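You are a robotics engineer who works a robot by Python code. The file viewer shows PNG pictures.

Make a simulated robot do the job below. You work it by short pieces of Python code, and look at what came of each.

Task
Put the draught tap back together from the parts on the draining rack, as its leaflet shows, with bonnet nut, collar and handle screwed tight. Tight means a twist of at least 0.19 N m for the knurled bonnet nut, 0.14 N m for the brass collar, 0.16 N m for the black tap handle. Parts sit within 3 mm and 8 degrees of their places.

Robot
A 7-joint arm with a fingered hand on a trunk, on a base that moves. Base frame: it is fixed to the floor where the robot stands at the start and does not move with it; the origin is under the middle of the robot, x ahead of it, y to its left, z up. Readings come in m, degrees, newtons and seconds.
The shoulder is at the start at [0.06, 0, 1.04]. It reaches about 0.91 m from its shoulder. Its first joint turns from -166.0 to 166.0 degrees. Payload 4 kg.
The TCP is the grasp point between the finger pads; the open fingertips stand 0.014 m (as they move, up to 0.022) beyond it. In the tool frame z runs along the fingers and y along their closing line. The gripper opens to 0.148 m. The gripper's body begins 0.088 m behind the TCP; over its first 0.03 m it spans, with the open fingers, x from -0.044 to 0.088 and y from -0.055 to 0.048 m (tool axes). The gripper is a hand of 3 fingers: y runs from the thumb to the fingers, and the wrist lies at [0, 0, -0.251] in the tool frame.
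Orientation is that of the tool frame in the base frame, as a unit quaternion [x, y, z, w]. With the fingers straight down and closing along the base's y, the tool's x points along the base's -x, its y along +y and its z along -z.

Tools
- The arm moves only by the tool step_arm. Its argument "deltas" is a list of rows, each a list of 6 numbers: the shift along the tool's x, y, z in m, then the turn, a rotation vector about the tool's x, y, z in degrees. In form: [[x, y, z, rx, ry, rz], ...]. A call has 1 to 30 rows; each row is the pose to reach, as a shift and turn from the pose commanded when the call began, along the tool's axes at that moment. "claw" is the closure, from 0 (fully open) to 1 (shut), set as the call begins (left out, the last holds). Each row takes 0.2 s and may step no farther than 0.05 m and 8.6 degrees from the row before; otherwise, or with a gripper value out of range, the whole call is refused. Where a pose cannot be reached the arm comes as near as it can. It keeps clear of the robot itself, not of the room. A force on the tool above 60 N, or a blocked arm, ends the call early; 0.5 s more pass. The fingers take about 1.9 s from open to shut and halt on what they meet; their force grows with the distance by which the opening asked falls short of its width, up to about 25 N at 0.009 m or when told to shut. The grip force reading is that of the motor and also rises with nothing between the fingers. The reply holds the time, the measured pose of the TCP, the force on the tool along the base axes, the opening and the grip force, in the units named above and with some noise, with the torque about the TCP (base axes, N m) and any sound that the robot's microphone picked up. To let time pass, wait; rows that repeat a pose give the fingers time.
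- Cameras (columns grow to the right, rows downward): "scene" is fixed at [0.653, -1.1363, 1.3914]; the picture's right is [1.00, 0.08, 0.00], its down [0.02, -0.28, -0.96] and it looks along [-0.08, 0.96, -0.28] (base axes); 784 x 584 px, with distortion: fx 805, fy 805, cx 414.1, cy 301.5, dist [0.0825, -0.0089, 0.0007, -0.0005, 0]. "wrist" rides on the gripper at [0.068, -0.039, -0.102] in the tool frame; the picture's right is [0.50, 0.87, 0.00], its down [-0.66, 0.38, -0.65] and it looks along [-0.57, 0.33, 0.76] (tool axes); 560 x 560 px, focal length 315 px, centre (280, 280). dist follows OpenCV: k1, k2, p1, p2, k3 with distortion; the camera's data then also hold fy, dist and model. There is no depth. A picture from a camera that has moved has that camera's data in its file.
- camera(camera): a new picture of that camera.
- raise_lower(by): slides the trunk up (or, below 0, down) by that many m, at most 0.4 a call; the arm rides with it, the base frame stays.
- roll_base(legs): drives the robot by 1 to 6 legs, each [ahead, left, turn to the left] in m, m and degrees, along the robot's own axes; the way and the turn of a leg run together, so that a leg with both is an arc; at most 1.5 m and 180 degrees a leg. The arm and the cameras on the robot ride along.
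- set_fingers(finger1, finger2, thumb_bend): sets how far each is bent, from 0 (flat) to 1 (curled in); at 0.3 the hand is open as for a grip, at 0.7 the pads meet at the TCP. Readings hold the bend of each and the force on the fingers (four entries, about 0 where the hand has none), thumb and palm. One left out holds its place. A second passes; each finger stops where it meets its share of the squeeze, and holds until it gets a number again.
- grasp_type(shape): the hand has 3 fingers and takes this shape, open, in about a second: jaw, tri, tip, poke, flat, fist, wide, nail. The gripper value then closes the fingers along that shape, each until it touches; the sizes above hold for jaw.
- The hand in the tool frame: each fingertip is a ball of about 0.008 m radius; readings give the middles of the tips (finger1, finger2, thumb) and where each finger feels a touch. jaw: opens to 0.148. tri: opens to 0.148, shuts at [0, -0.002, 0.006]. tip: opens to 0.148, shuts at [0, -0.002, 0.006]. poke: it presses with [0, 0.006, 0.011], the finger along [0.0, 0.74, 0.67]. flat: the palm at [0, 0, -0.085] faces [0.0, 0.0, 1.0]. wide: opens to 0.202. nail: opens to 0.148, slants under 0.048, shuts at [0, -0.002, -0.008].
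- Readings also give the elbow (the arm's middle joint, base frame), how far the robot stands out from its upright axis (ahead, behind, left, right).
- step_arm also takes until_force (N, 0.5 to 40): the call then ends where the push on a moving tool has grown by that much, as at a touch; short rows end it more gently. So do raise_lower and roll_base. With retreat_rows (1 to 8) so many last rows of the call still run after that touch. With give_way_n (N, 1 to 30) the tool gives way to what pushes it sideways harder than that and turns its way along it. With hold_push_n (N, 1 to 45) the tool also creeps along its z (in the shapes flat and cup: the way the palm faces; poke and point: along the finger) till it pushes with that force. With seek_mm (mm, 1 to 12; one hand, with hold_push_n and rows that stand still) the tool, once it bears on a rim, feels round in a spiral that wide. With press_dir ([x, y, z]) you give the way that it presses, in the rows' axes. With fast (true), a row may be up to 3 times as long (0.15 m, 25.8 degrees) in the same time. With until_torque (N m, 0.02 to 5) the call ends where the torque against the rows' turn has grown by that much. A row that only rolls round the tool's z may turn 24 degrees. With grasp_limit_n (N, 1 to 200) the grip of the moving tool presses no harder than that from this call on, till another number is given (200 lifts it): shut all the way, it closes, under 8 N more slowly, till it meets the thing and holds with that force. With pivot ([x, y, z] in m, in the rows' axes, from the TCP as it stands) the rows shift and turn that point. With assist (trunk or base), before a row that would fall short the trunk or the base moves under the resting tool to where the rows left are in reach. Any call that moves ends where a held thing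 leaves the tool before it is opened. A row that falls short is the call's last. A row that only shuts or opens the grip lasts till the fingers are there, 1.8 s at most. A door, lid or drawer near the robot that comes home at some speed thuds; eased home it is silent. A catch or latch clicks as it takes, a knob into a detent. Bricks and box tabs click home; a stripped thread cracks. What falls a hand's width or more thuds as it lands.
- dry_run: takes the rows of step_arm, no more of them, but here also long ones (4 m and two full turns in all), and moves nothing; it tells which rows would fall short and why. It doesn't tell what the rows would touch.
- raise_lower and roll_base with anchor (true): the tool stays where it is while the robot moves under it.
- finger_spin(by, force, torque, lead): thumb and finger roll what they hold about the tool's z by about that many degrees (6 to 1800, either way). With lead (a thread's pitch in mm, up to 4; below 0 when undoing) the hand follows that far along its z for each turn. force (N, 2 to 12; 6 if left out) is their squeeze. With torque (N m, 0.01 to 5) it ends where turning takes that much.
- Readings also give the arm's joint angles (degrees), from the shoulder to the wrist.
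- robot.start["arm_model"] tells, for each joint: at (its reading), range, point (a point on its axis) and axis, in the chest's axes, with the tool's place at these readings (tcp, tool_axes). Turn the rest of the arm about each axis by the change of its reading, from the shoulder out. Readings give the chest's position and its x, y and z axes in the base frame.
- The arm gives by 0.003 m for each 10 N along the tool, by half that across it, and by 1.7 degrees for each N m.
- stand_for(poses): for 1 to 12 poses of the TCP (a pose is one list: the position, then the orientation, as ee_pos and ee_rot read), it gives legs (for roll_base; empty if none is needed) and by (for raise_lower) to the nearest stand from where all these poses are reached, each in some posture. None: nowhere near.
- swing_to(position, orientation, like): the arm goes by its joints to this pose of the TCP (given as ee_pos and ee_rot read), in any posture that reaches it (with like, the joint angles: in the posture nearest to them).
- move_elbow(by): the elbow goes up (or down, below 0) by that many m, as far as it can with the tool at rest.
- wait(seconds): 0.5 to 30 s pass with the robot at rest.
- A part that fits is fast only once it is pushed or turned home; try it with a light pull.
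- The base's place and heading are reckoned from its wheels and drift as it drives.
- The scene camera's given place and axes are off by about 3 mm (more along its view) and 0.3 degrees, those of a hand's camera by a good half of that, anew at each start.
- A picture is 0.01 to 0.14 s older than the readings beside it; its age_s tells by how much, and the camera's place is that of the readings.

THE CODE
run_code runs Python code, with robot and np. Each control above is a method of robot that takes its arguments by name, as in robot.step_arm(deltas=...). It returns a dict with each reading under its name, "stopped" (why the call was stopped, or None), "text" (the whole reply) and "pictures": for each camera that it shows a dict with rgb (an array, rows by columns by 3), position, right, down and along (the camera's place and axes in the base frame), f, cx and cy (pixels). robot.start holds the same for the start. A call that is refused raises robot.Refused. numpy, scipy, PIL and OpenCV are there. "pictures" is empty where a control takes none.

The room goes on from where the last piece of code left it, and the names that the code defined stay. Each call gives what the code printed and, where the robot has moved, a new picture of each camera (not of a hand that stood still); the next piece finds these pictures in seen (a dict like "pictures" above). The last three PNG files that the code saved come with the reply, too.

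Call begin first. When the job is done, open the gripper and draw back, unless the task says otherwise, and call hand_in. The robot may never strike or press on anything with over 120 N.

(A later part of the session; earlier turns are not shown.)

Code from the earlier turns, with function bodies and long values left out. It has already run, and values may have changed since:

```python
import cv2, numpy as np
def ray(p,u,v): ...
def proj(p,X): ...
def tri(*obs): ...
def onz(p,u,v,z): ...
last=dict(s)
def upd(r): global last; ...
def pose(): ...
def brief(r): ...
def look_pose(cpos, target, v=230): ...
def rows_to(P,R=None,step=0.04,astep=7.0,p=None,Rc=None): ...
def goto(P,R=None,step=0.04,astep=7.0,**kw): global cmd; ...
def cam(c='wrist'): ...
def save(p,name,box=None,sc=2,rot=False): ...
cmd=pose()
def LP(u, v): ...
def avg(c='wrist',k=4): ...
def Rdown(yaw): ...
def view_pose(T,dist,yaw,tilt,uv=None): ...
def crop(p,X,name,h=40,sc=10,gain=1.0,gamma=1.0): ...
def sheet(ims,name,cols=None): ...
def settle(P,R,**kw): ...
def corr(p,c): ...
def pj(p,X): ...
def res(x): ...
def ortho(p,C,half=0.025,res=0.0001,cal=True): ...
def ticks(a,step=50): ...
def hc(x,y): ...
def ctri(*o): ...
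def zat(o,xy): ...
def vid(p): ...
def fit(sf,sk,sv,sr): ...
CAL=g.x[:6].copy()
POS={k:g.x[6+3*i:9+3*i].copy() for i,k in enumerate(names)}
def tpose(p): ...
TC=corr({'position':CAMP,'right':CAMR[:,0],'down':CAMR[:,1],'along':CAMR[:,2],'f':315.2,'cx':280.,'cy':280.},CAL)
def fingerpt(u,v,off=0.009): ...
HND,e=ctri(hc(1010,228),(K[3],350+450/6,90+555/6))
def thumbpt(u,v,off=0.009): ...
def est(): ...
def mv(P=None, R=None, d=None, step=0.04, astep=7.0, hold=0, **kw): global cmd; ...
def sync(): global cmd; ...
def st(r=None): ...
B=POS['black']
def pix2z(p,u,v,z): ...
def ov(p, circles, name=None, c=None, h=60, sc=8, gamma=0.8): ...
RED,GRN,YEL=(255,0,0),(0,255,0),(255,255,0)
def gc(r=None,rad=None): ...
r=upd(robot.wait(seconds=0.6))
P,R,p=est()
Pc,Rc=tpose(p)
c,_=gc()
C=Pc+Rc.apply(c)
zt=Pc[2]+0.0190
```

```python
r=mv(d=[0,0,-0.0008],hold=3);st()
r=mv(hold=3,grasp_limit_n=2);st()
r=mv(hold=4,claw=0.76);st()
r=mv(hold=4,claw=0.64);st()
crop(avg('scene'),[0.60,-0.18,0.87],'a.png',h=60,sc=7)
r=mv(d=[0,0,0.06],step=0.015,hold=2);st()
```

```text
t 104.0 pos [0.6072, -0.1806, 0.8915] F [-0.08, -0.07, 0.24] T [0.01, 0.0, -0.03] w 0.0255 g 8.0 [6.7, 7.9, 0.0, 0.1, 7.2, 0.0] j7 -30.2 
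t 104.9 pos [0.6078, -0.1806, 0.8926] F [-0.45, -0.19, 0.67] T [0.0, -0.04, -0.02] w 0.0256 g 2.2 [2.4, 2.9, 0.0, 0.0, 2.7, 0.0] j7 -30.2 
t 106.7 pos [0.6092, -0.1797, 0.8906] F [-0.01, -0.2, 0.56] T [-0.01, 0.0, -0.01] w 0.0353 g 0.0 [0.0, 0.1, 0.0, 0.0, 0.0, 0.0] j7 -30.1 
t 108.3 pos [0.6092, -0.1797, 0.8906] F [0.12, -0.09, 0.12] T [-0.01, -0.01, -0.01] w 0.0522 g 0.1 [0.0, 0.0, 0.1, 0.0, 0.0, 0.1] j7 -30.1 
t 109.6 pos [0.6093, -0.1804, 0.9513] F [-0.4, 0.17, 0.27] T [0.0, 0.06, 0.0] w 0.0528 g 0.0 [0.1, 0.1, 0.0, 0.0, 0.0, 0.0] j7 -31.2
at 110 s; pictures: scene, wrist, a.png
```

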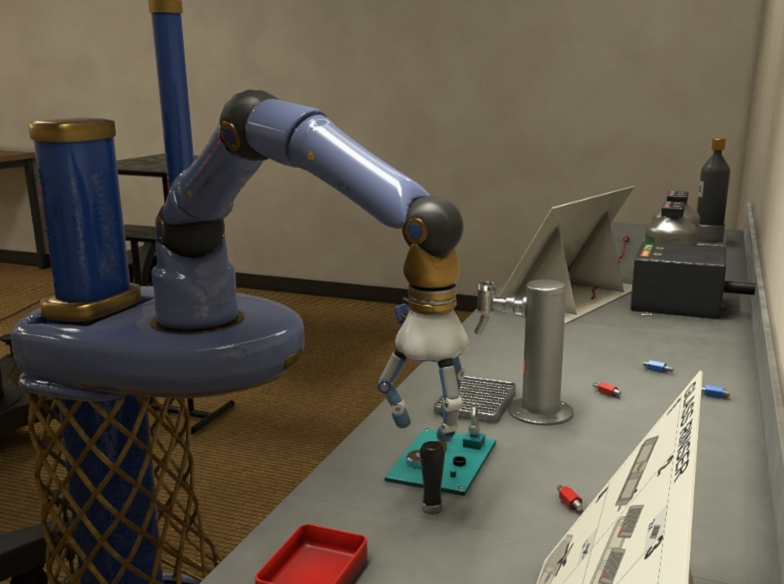

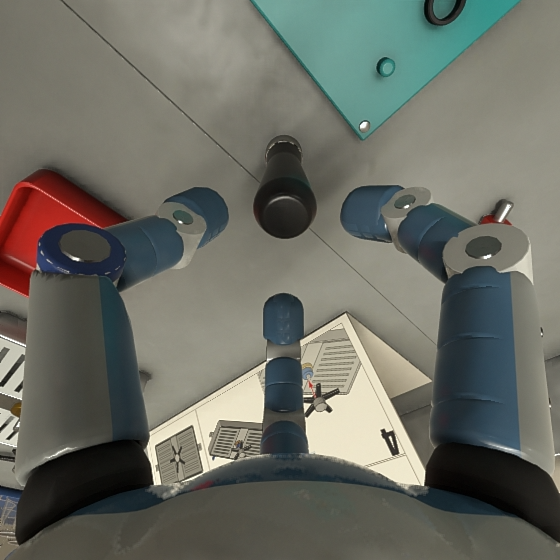

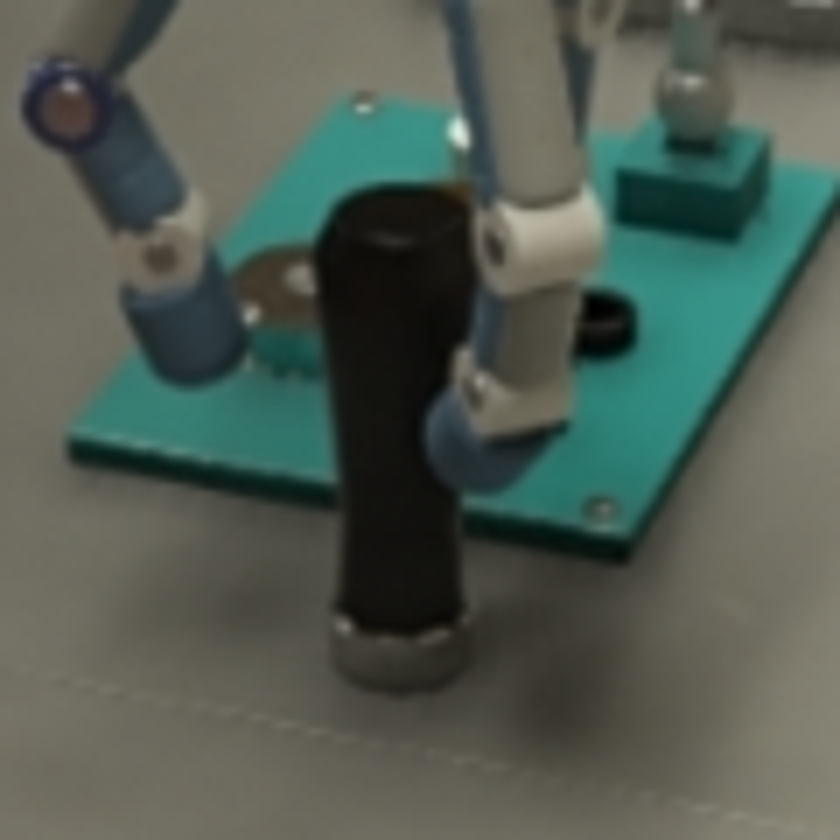

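```python
P,R,p=est();HP=p
print('handle top',pix2z(p,285.5,214,0.9135))
r=mv([0.61,-0.18,0.965]);
r=mv([B[0],B[1],0.965],Rdown(-50),claw=0.79,step=0.03,grasp_limit_n=4)
r=mv([B[0],B[1],0.86],step=0.015,hold=2,until_force=3);st()
P,R,p=est();print(P,tpose(p)[0],cmd[0],np.degrees((cmd[1].inv()*R).as_rotvec()))
print(ov(p,[(B,0.0095,RED),(B,0.0075,GRN),(B-[0,0,0.008],0.0095,YEL)],'a.png',h=50,sc=9,gamma=0.6)[1])
```

```text
handle top [ 0.6098 -0.1776  0.9135]
t 116.6 pos [0.644, -0.0662, 0.8591] F [0.54, -0.14, -0.6] T [0.0, 0.03, 0.0] w 0.031 g 0.1 [0.1, 0.1, 0.0, 0.1, 0.0, 0.0] j7 -51.5 
[ 0.6445 -0.0653  0.8601] [ 0.6449 -0.0643  0.861 ] [ 0.6441 -0.0649  0.86  ] [-0.1529 -0.0824 -0.1   ]
(232, 178)
at 117 s; pictures: scene, wrist, a.png
```

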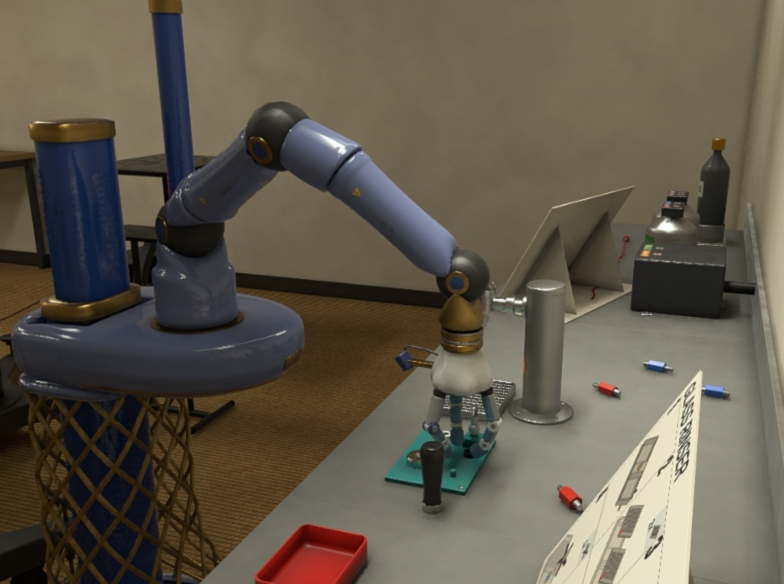

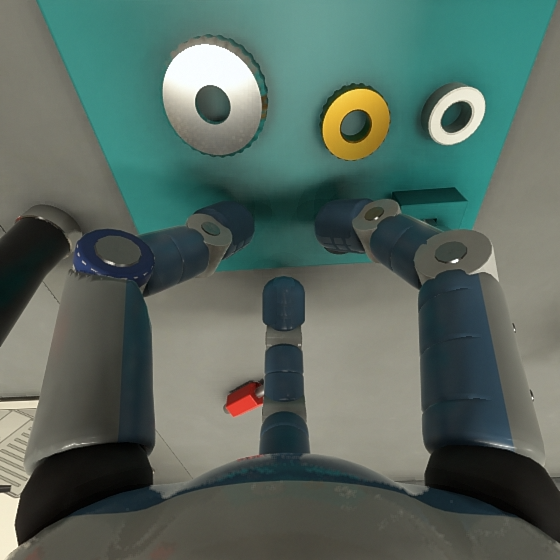

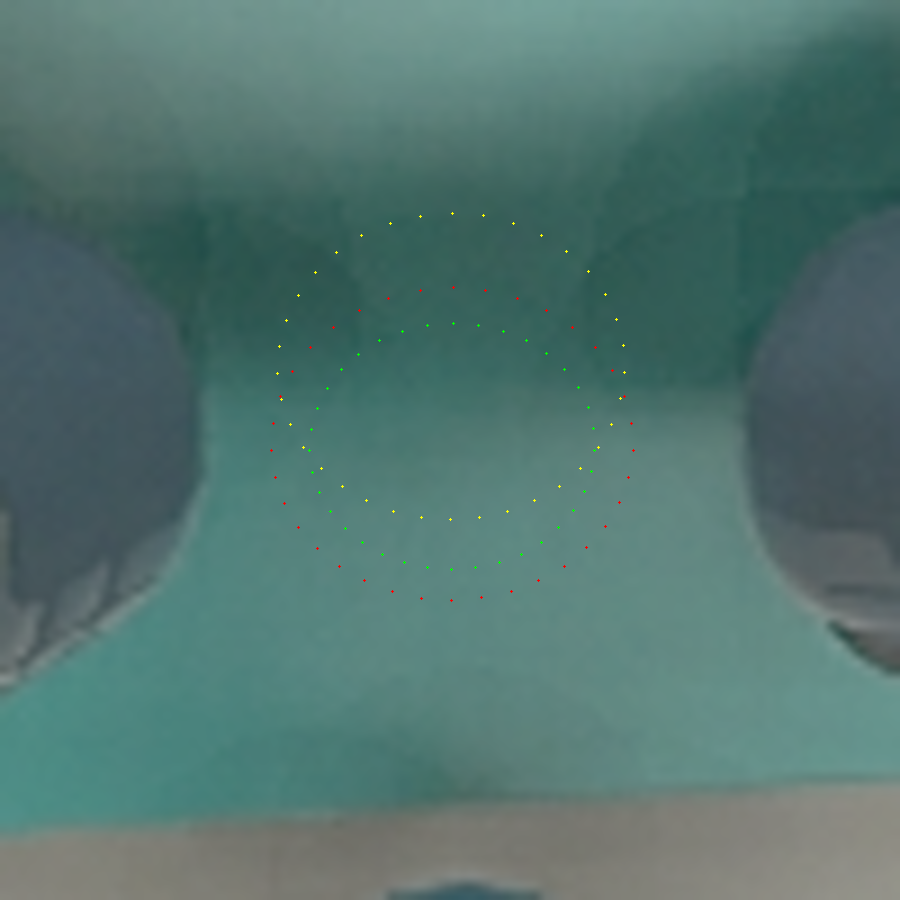

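```python
p=cam();q=corr(p,CAL)
for k in POS: print(k,POS[k],pj(q,POS[k]))
print(B)
save(p,'a.png',box=(140,20,520,340),sc=3)
sp=avg('scene');crop(sp,[0.63,-0.065,0.84],'b.png',h=50,sc=9,gamma=0.7)
```

```text
nut [ 0.586  -0.0689  0.8413] [[215.1585 105.2741]]
brass [ 0.6113 -0.0231  0.8365] [[357.2489 126.1656]]
white [0.6206 0.0118 0.8374] [[456.8115 117.2397]]
lever [ 0.6639 -0.0023  0.8938] [[483.5332 314.7593]]
black [ 0.6441 -0.0649  0.8355] [[282.2648 228.0638]]
tap [0.6797 0.1749 1.0359] [[-1962.4677  -376.1473]]
[ 0.6441 -0.0649  0.8355]
at 117 s; pictures: a.png, b.png
```

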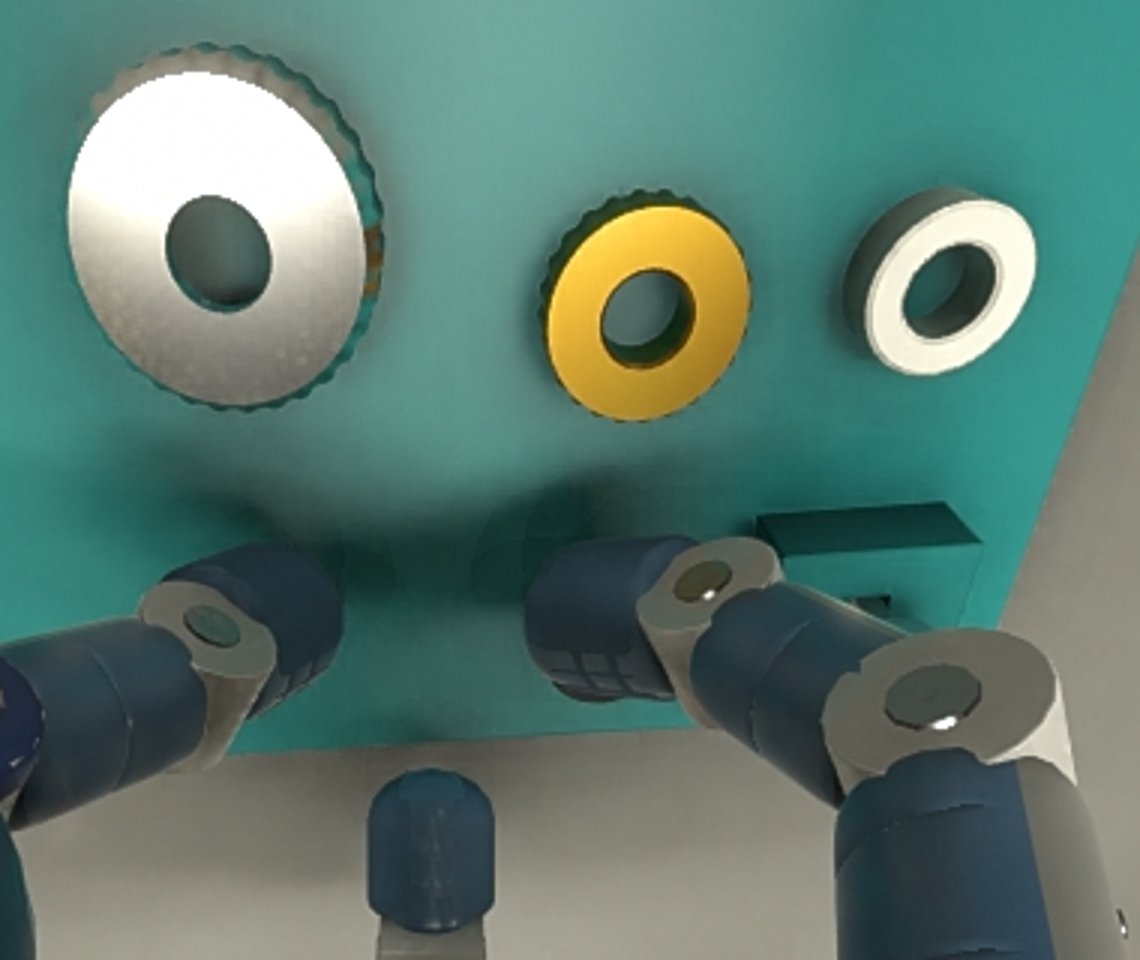

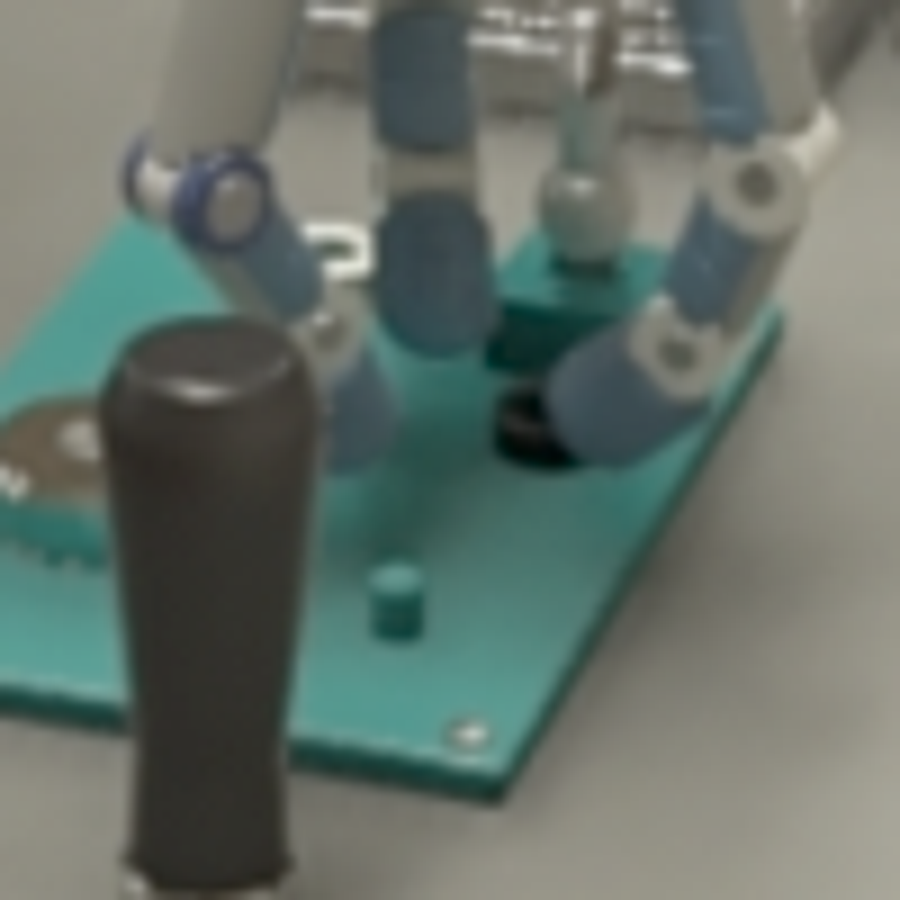

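```python
print(last['text'])
r=mv(d=[0,0,0.075],step=0.015,hold=3);st();print(r['chest position'])
p=avg();save(p,'a.png',box=(160,20,480,260),sc=4)
sp=avg('scene');crop(sp,[0.63,-0.065,0.84],'b.png',h=50,sc=9,gamma=0.7)
```

```text
time_s: 116.6
ee_pos: [0.644, -0.0662, 0.8591]
ee_rot: [0.422, 0.907, -0.001, 0.002]
contact_force: [0.3, -0.7, -0.4]
mean force: [0.54, -0.14, -0.6]
ft_torque: [0.0, 0.03, 0.0]
gripper_width: 0.031
finger_force: 0.1
shape: tip
bend: [0.62, 0.62, 0.62]
finger forces: [0.1, 0.1, 0.0, 0.1, 0.0, 0.0]
fingertips: [[0.0203, 0.0108, 0.0049], [-0.0199, 0.012, 0.0052], [0.0002, -0.0231, 0.0063]]
joint angles: [30.4, 54.0, 26.3, 81.8, -27.6, 50.5, -51.5]
elbow: [0.3856, 0.0057, 1.2903]
joints allow a turn about the tool's z of: [280.0, -140.0]
trunk travel left (down, up): [-0.555, 0.035]
robot x, y, heading: [0.1094, 0.2192, -15.4]
stands out: [0.656, 0.336, 0.324, 0.312]
chest position: [0.1103, 0.2199, 1.1192]
chest axes: [[0.9634, -0.2681, -0.0001], [0.2681, 0.9634, 0.0], [0.0001, 0.0, 1.0]]
t 118.3 pos [0.644, -0.065, 0.9343] F [-0.18, 0.11, 0.24] T [-0.01, 0.01, -0.01] w 0.031 g 0.0 [0.0, 0.0, 0.1, 0.1, 0.0, 0.0] j7 -53.7 
[0.1103, 0.2199, 1.1192]
at 118 s; pictures: scene, wrist, a.png, b.png
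```

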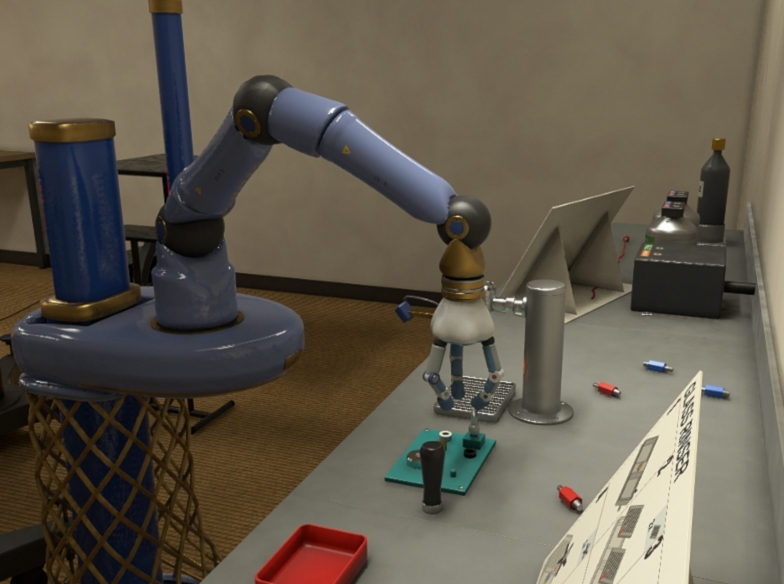

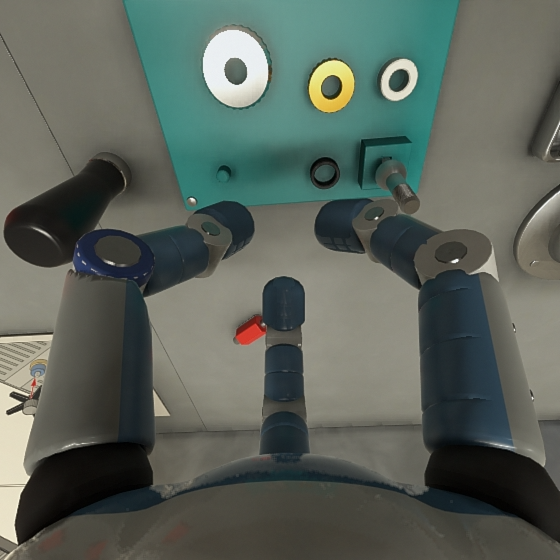

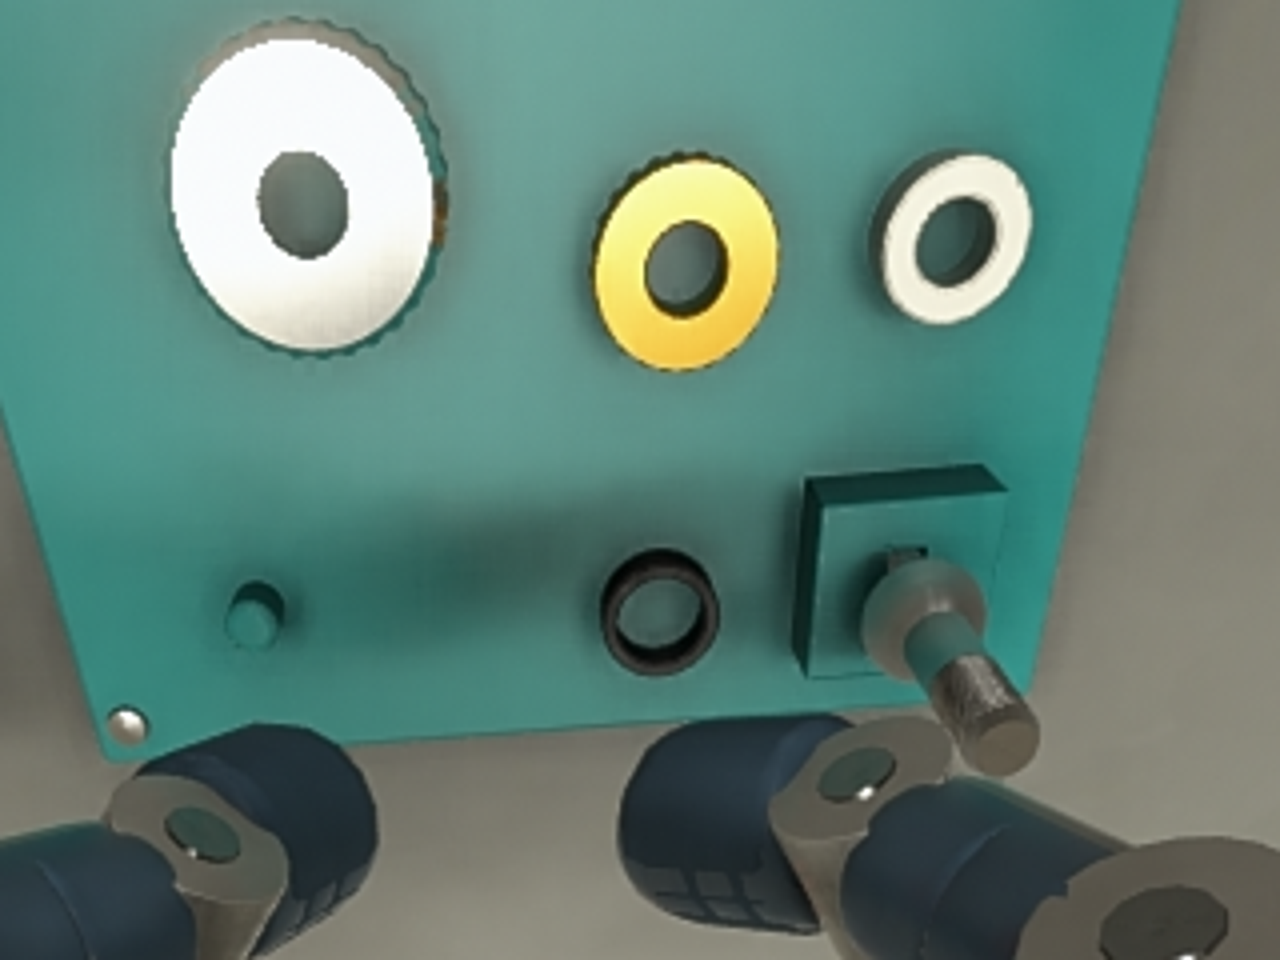

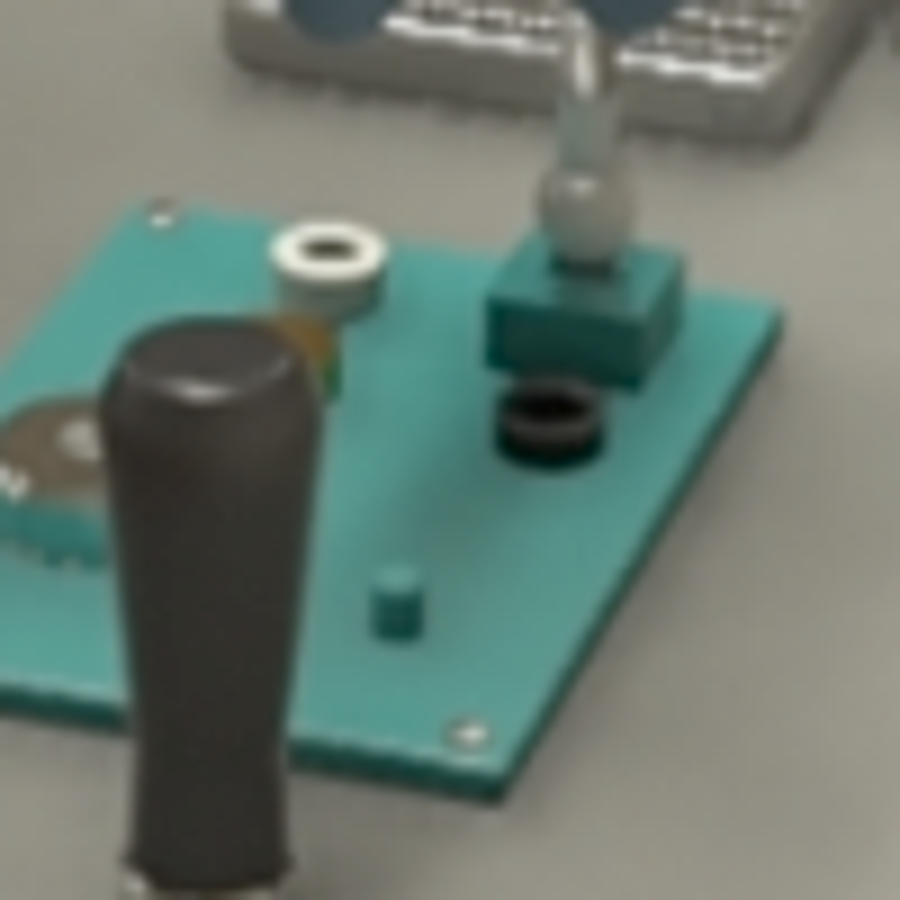

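```python
B=pix2z(p,160+661/4,20+618/4,0.8355);print(B)
for k in['nut','brass','lever','white']:
    d=POS[k]-B;print(k,np.hypot(*d[:2]),np.degrees(np.arctan2(d[1],d[0])))
d=POS['lever']-B;azl=np.degrees(np.arctan2(d[1],d[0]))
yaw=azl+60-150;print(yaw)
r=mv([B[0],B[1],0.935],Rdown(yaw),claw=0.8,hold=2);st()
r=mv([B[0],B[1],0.895],step=0.01,hold=2);st()
p1=cam()
r=mv([B[0],B[1],0.86],step=0.007,hold=2,until_force=3);st()
P,R,p=est();print(P,tpose(p)[0],cmd[0],np.degrees((cmd[1].inv()*R).as_rotvec()))
sheet([ov(x,[(B,0.0095,RED),(B,0.0075,GRN),(B-[0,0,0.008],0.0095,YEL)],None,h=45,sc=8,gamma=0.6)[0] for x in(p1,p)],'a.png')
```

```text
[ 0.6579 -0.0392  0.8355]
nut 0.07781928206965617 -157.5421372829937
brass 0.04930272177972899 160.93676052443837
lever 0.03736730438505695 80.88143574456434
white 0.06324560542745403 126.22360922172253
-9.118564255435672
t 120.1 pos [0.6581, -0.0386, 0.9348] F [0.04, 0.24, -0.19] T [0.02, 0.0, 0.0] w 0.0305 g 0.1 [0.0, 0.0, 0.0, 0.0, 0.0, 0.0] j7 -87.1 
t 121.8 pos [0.6584, -0.0404, 0.8958] F [0.06, -0.03, 0.43] T [0.01, 0.0, 0.0] w 0.0305 g 0.1 [0.0, 0.1, 0.0, 0.0, 0.0, 0.1] j7 -86.0 
t 123.8 pos [0.6573, -0.0396, 0.8596] F [0.01, -0.11, 0.52] T [0.0, 0.03, 0.03] w 0.0305 g 0.0 [0.0, 0.0, 0.1, 0.1, 0.0, 0.0] j7 -84.0 
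[ 0.6575 -0.0395  0.8598] [ 0.6577 -0.0393  0.86  ] [ 0.6579 -0.0392  0.86  ] [ 0.1019 -0.0369 -0.0416]
at 124 s; pictures: scene, wrist, a.png
```

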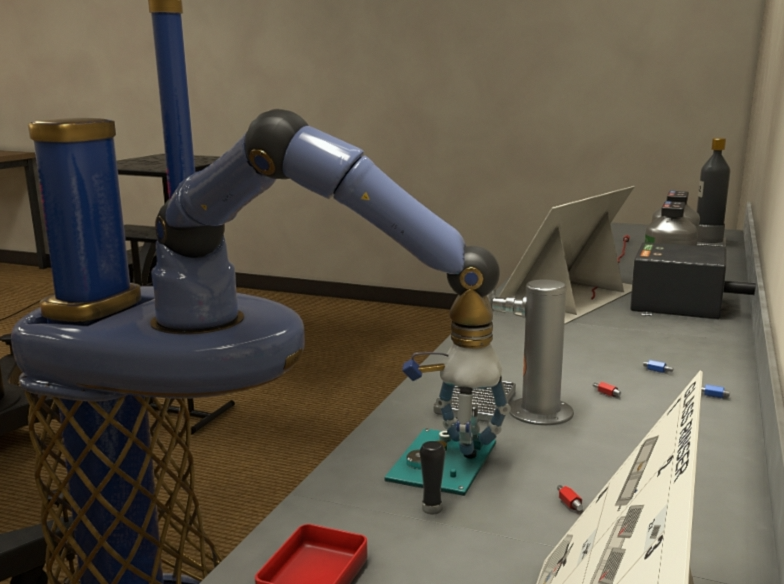

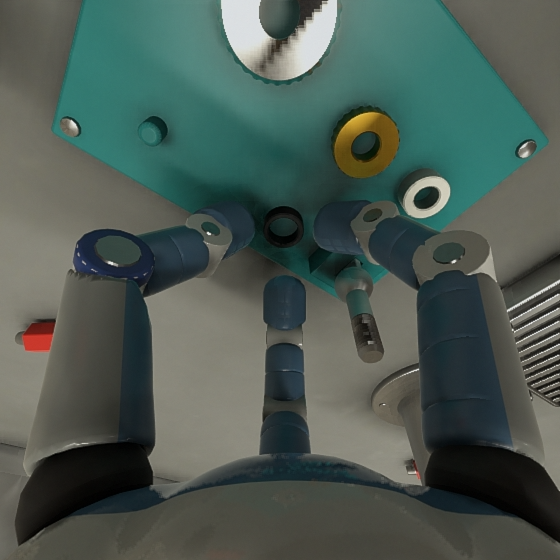

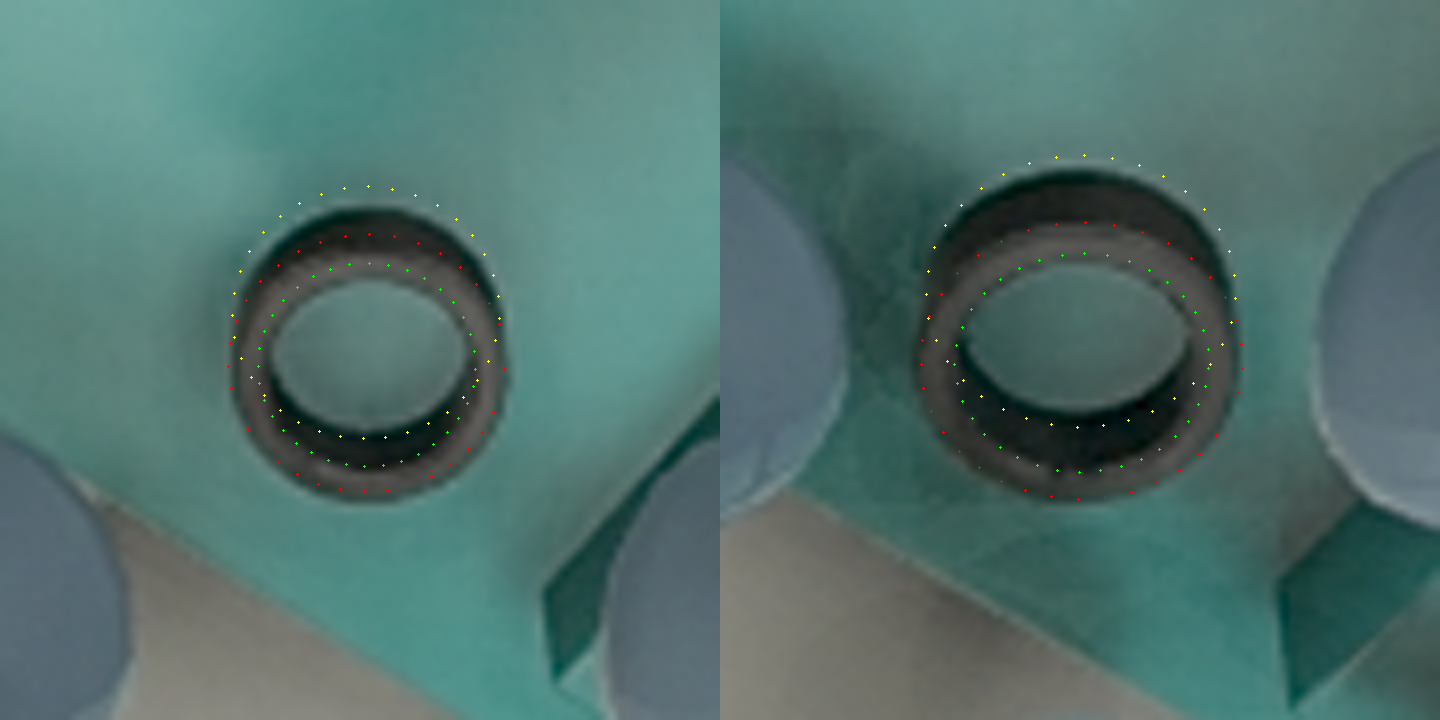

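```python
r=mv([B[0],B[1],0.847],step=0.005,hold=1);st()
r=mv(d=[0,0,-0.011],step=0.001,until_force=2);st();print(cmd[0],r['fingertips'])
r=upd(robot.wait(seconds=0.6));st()
p=cam();save(p,'a.png',box=(200,180,370,330),sc=6)
crop(avg('scene'),[0.645,-0.04,0.84],'b.png',h=35,sc=12,gamma=0.7)
```

```text
t 124.7 pos [0.6575, -0.0394, 0.8465] F [-0.3, -0.6, 0.3] T [0.01, -0.03, -0.01] w 0.0305 g 0.1 [0.0, 0.1, 0.0, 0.1, 0.0, 0.0] j7 -83.8 
STOP stopped in row 6: the force on the tool changed by as much as was asked; the commanded pose now lies on the row's line, as far along as the tool got
t 126.5 pos [0.6593, -0.0403, 0.8424] F [0.5, 0.3, 0.1] T [0.0, -0.02, 0.02] w 0.0305 g 0.1 [0.1, 0.0, 0.1, 0.0, 0.7, 0.0] j7 -83.6 
[ 0.6588 -0.0399  0.8428] [[0.0191, 0.011, 0.0049], [-0.0184, 0.0125, 0.0063], [0.0002, -0.0231, 0.0063]]
t 127.1 pos [0.6593, -0.0403, 0.8424] F [0.31, -0.12, 0.75] T [0.0, -0.02, 0.04] w 0.0305 g 0.1 [0.1, 0.0, 0.0, 0.1, 0.8, 0.0] j7 -83.6
at 127 s; pictures: scene, wrist, a.png, b.png
```

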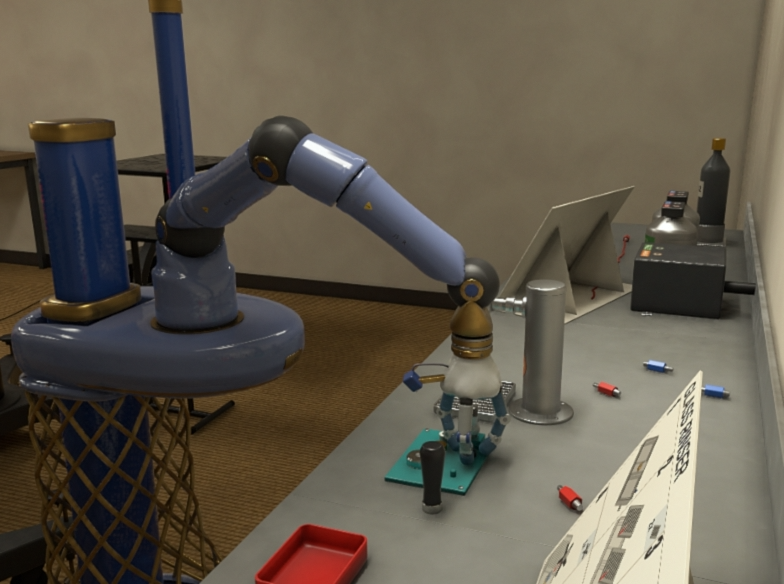

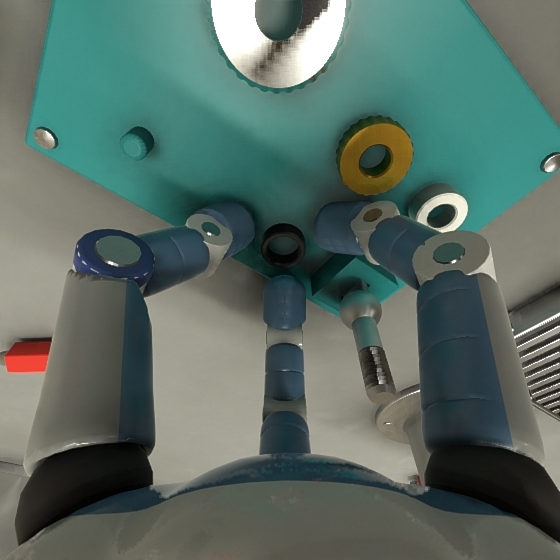

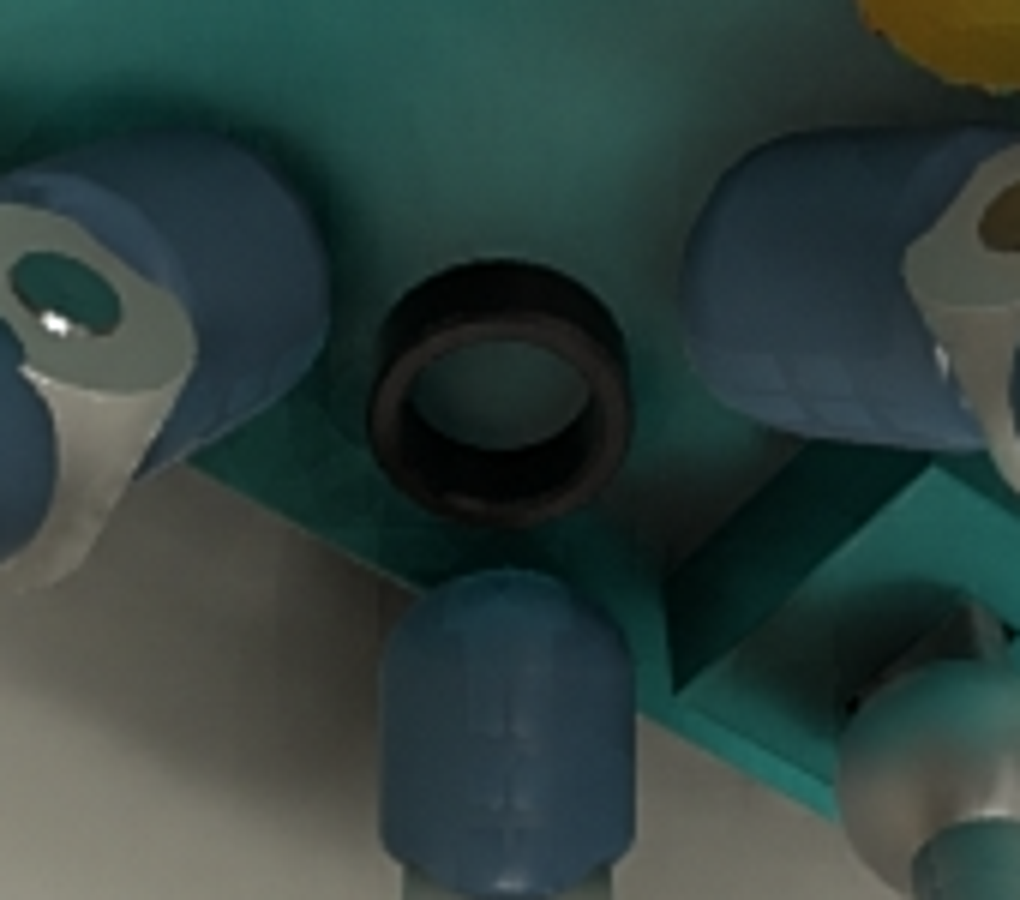

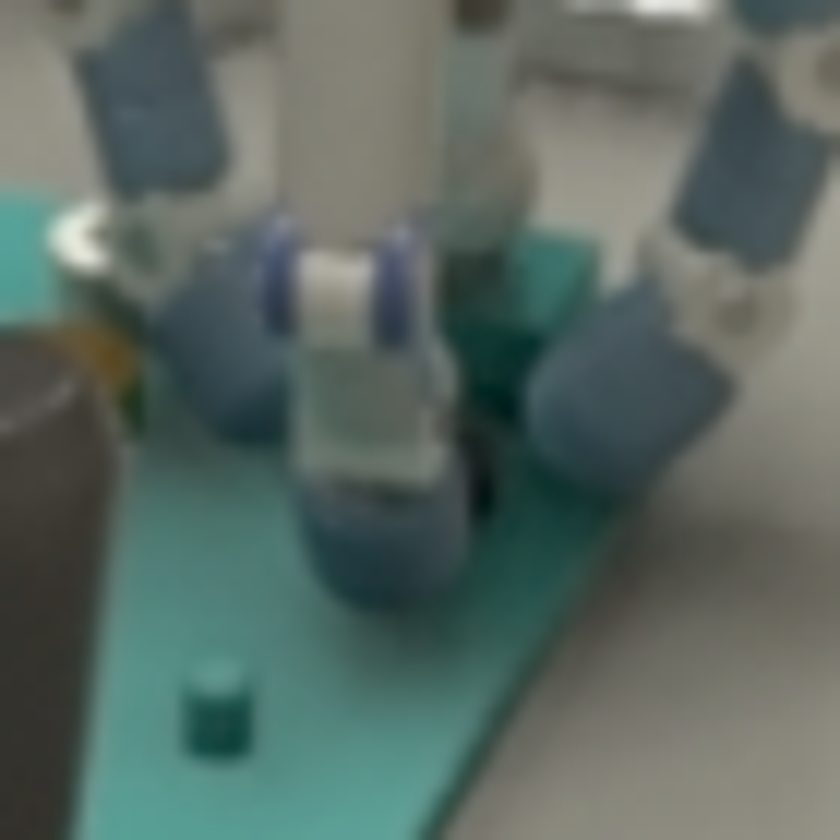

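```python
def tv(p=None,h=55,sc=7,c=(285,250),gamma=0.6):
    p=p or cam();return ov(p,[],None,c=c,h=h,sc=sc,gamma=gamma)[0]
r=mv(hold=2,claw=1.0,grasp_limit_n=4);st();print(r['fingertips'])
r=mv(hold=3);st();print(gc())
i1=tv()
r=mv(d=[0,0,0.008],step=0.002,hold=3);st();print(gc())
sheet([i1,tv()],'a.png')
```

```text
t 128.4 pos [0.6592, -0.0405, 0.8428] F [-0.02, -0.53, 1.35] T [-0.06, -0.02, 0.0] w 0.0135 g 3.7 [3.9, 3.8, 0.1, 0.1, 5.1, 0.0] j7 -83.7 
[[0.0143, 0.008, 0.0059], [-0.0133, 0.0082, 0.0059], [0.0002, -0.0142, 0.0068]]
t 129.4 pos [0.6592, -0.0404, 0.8428] F [-0.17, -0.75, 1.78] T [0.01, 0.01, 0.04] w 0.0134 g 4.7 [3.9, 3.7, 0.0, 0.1, 4.8, 0.0] j7 -83.7 
(array([0.0005, 0.0012, 0.0062]), np.float64(0.01542086106695966))
t 131.1 pos [0.6576, -0.039, 0.8511] F [-0.16, 0.27, -0.16] T [0.02, 0.0, -0.02] w 0.0134 g 4.0 [3.0, 3.2, 0.1, 0.0, 3.2, 0.0] j7 -83.9 
(array([0.0005, 0.0012, 0.0062]), np.float64(0.01542086106695966))
at 131 s; pictures: scene, wrist, a.png
```

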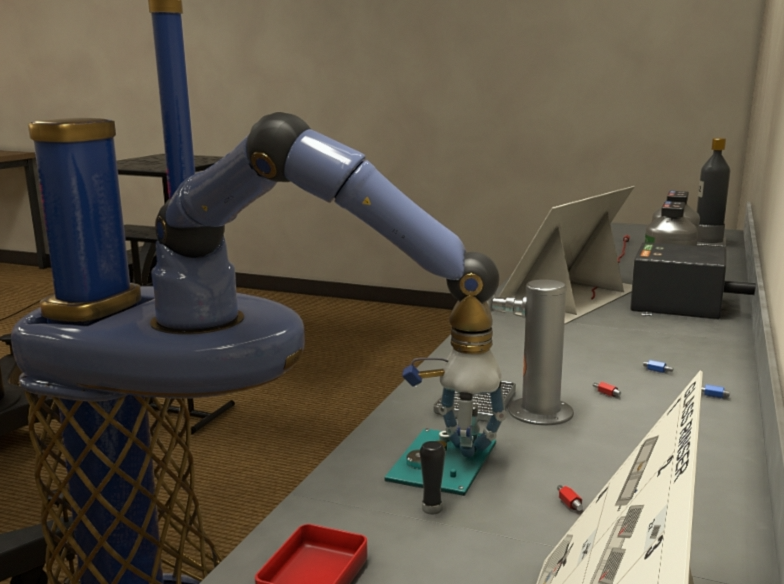

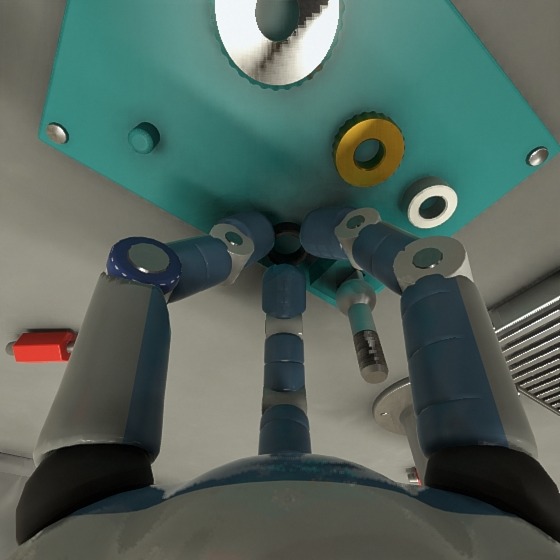

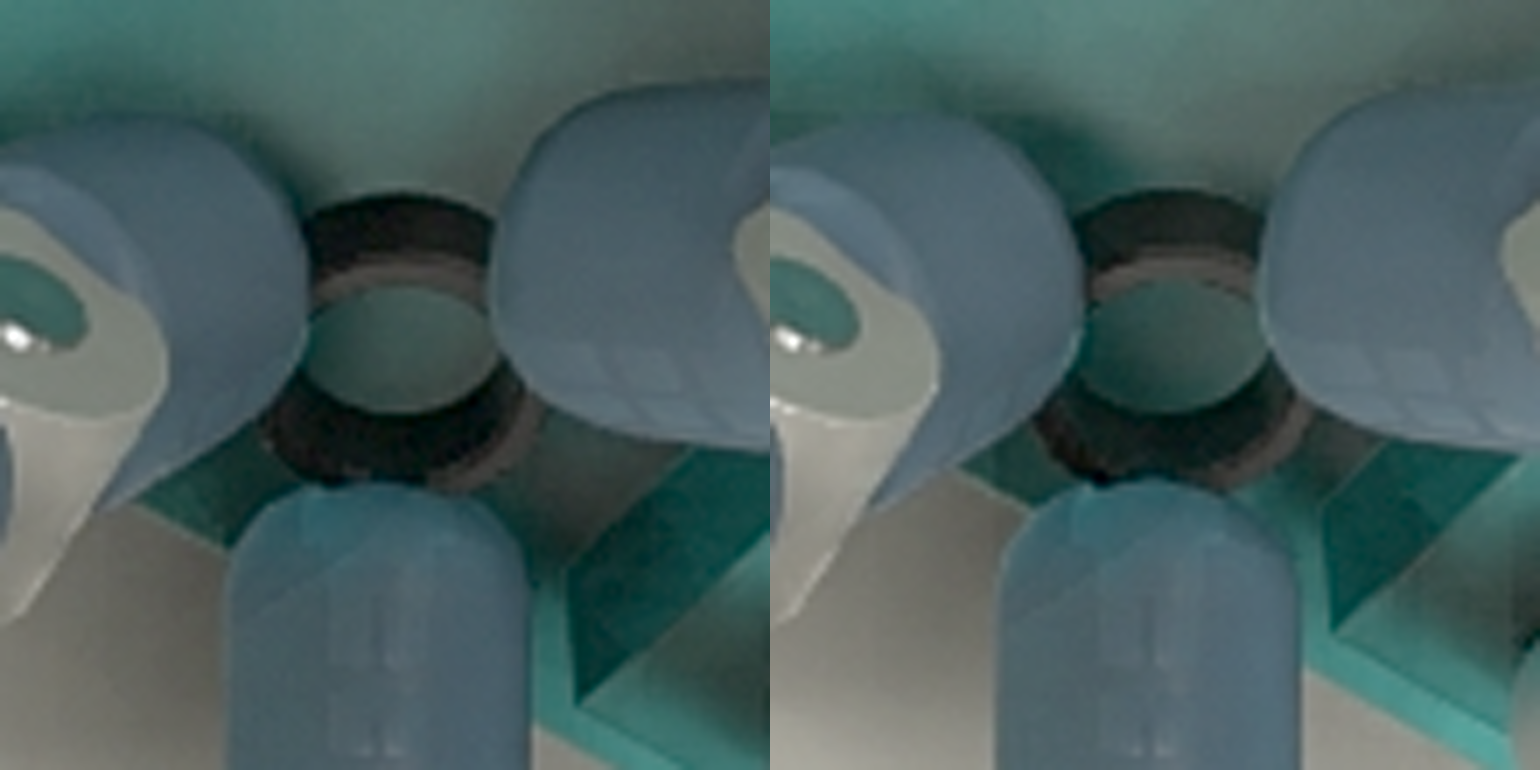

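```python
def tz(u,v,z): return onz(TC,u,v,z)
cdir=np.array([0.866,-0.5,0])
a=tz(287.3,222.1,0.0148);b=tz(287.3,253.9,0.0148);print(a-0.0095*cdir,b+0.0073*cdir, (a-b)@cdir)
a=tz(287.3,231.6,0.0078);b=tz(287.3,235.1,0.0078);print(a-0.0095*cdir,b-0.0073*cdir)
r=upd(robot.wait(seconds=4));st();print(gc())
sheet([i1,tv()],'a.png')
```

```text
[0.0012 0.0008 0.0148] [0.0013 0.0009 0.0148] 0.016784426508302173
[0.0008 0.0008 0.0078] [0.0013 0.0006 0.0078]
t 135.1 pos [0.6576, -0.0389, 0.851] F [0.04, 0.03, 0.02] T [0.01, 0.01, -0.01] w 0.0144 g 4.3 [3.0, 3.3, 0.1, 0.1, 2.9, 0.1] j7 -83.9 
(array([0.0005, 0.0012, 0.0062]), np.float64(0.01542086106695966))
at 135 s; pictures: scene, wrist, a.png
```

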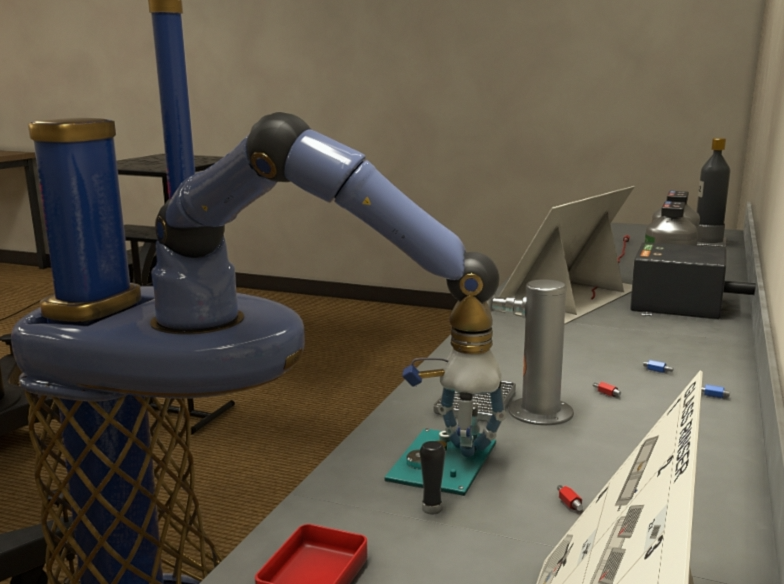

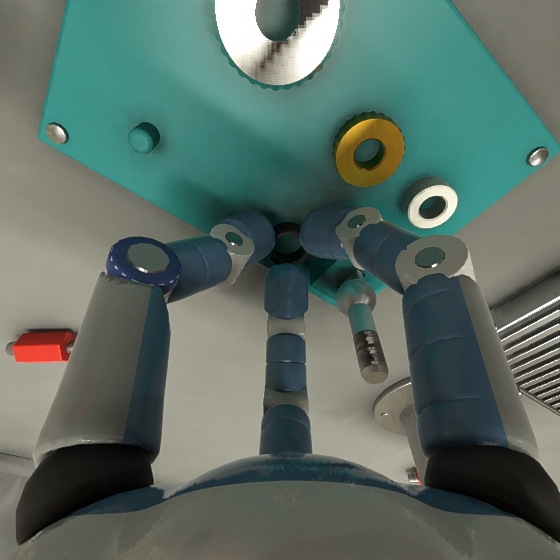

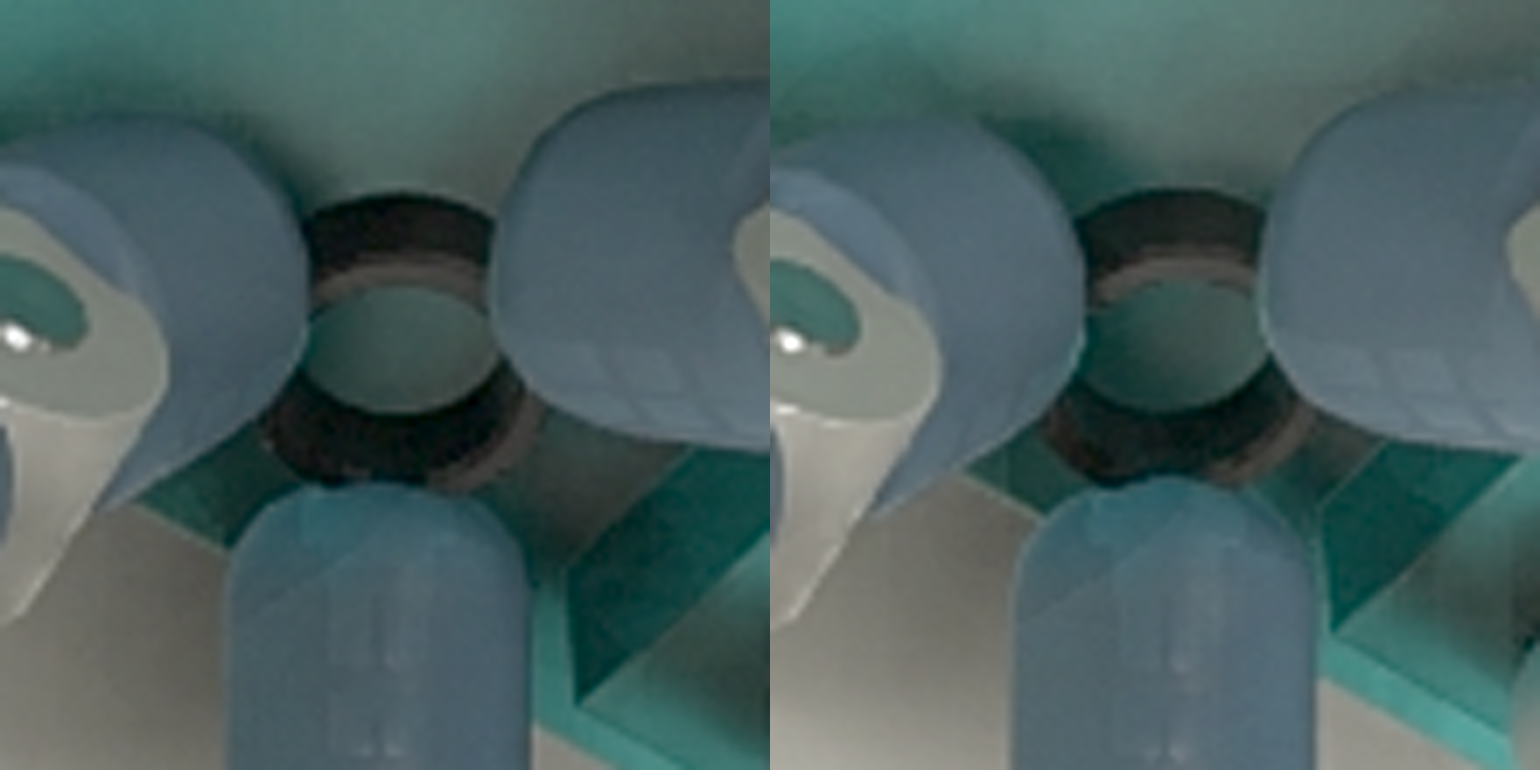

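```python
TAP=POS['tap'].copy()
r=mv(d=[0,0,0.07],step=0.012)
r=mv([0.658,-0.02,1.09],Rdown(-50),step=0.025);st()
off=np.array([0.0012,0.0008,0.015]);Rt=Rdown(-90)
r=mv(TAP-Rt.apply(off)+[0,0,0.04],Rt,step=0.025)
r=mv(TAP-Rt.apply(off)+[0,0,0.02],step=0.01,hold=3);st()
P,R,p=est();print(P,tpose(p)[0],cmd[0],np.degrees((cmd[1].inv()*R).as_rotvec()))
def atcmd(p):
    # the picture with the camera placed by the tracked commanded position
    q=dict(p);Pc,Rc=tpose(p);q['position']=p['position']+cmd[0]-Pc;return q
print(ov(atcmd(p),[(TAP,0.011,RED),(TAP,0.015,GRN)],'a.png',c=(285,225),h=55,sc=9,gamma=0.7)[1])
```

```text
STOP stopped in row 6: the held thing left the tool; the commanded pose is now the measured one
t 138.3 pos [0.6578, -0.0259, 1.03] F [0.1, 0.3, -0.5] T [-0.01, -0.03, -0.01] w 0.0037 g 0.1 [0.0, 0.0, 0.0, 0.1, 0.0, 0.0] j7 -64.7 
t 142.1 pos [0.6782, 0.1728, 1.0709] F [-0.22, 0.33, -0.38] T [-0.01, 0.0, -0.01] w 0.0001 g 4.2 [0.1, 0.0, 0.0, 0.0, 0.0, 0.0] j7 5.7 
[0.6791 0.1731 1.0714] [0.6799 0.1734 1.0719] [0.6789 0.1737 1.0709] [-0.1395 -0.1395 -0.4188]
(230, 170)
at 142 s; pictures: scene, wrist, a.png
```

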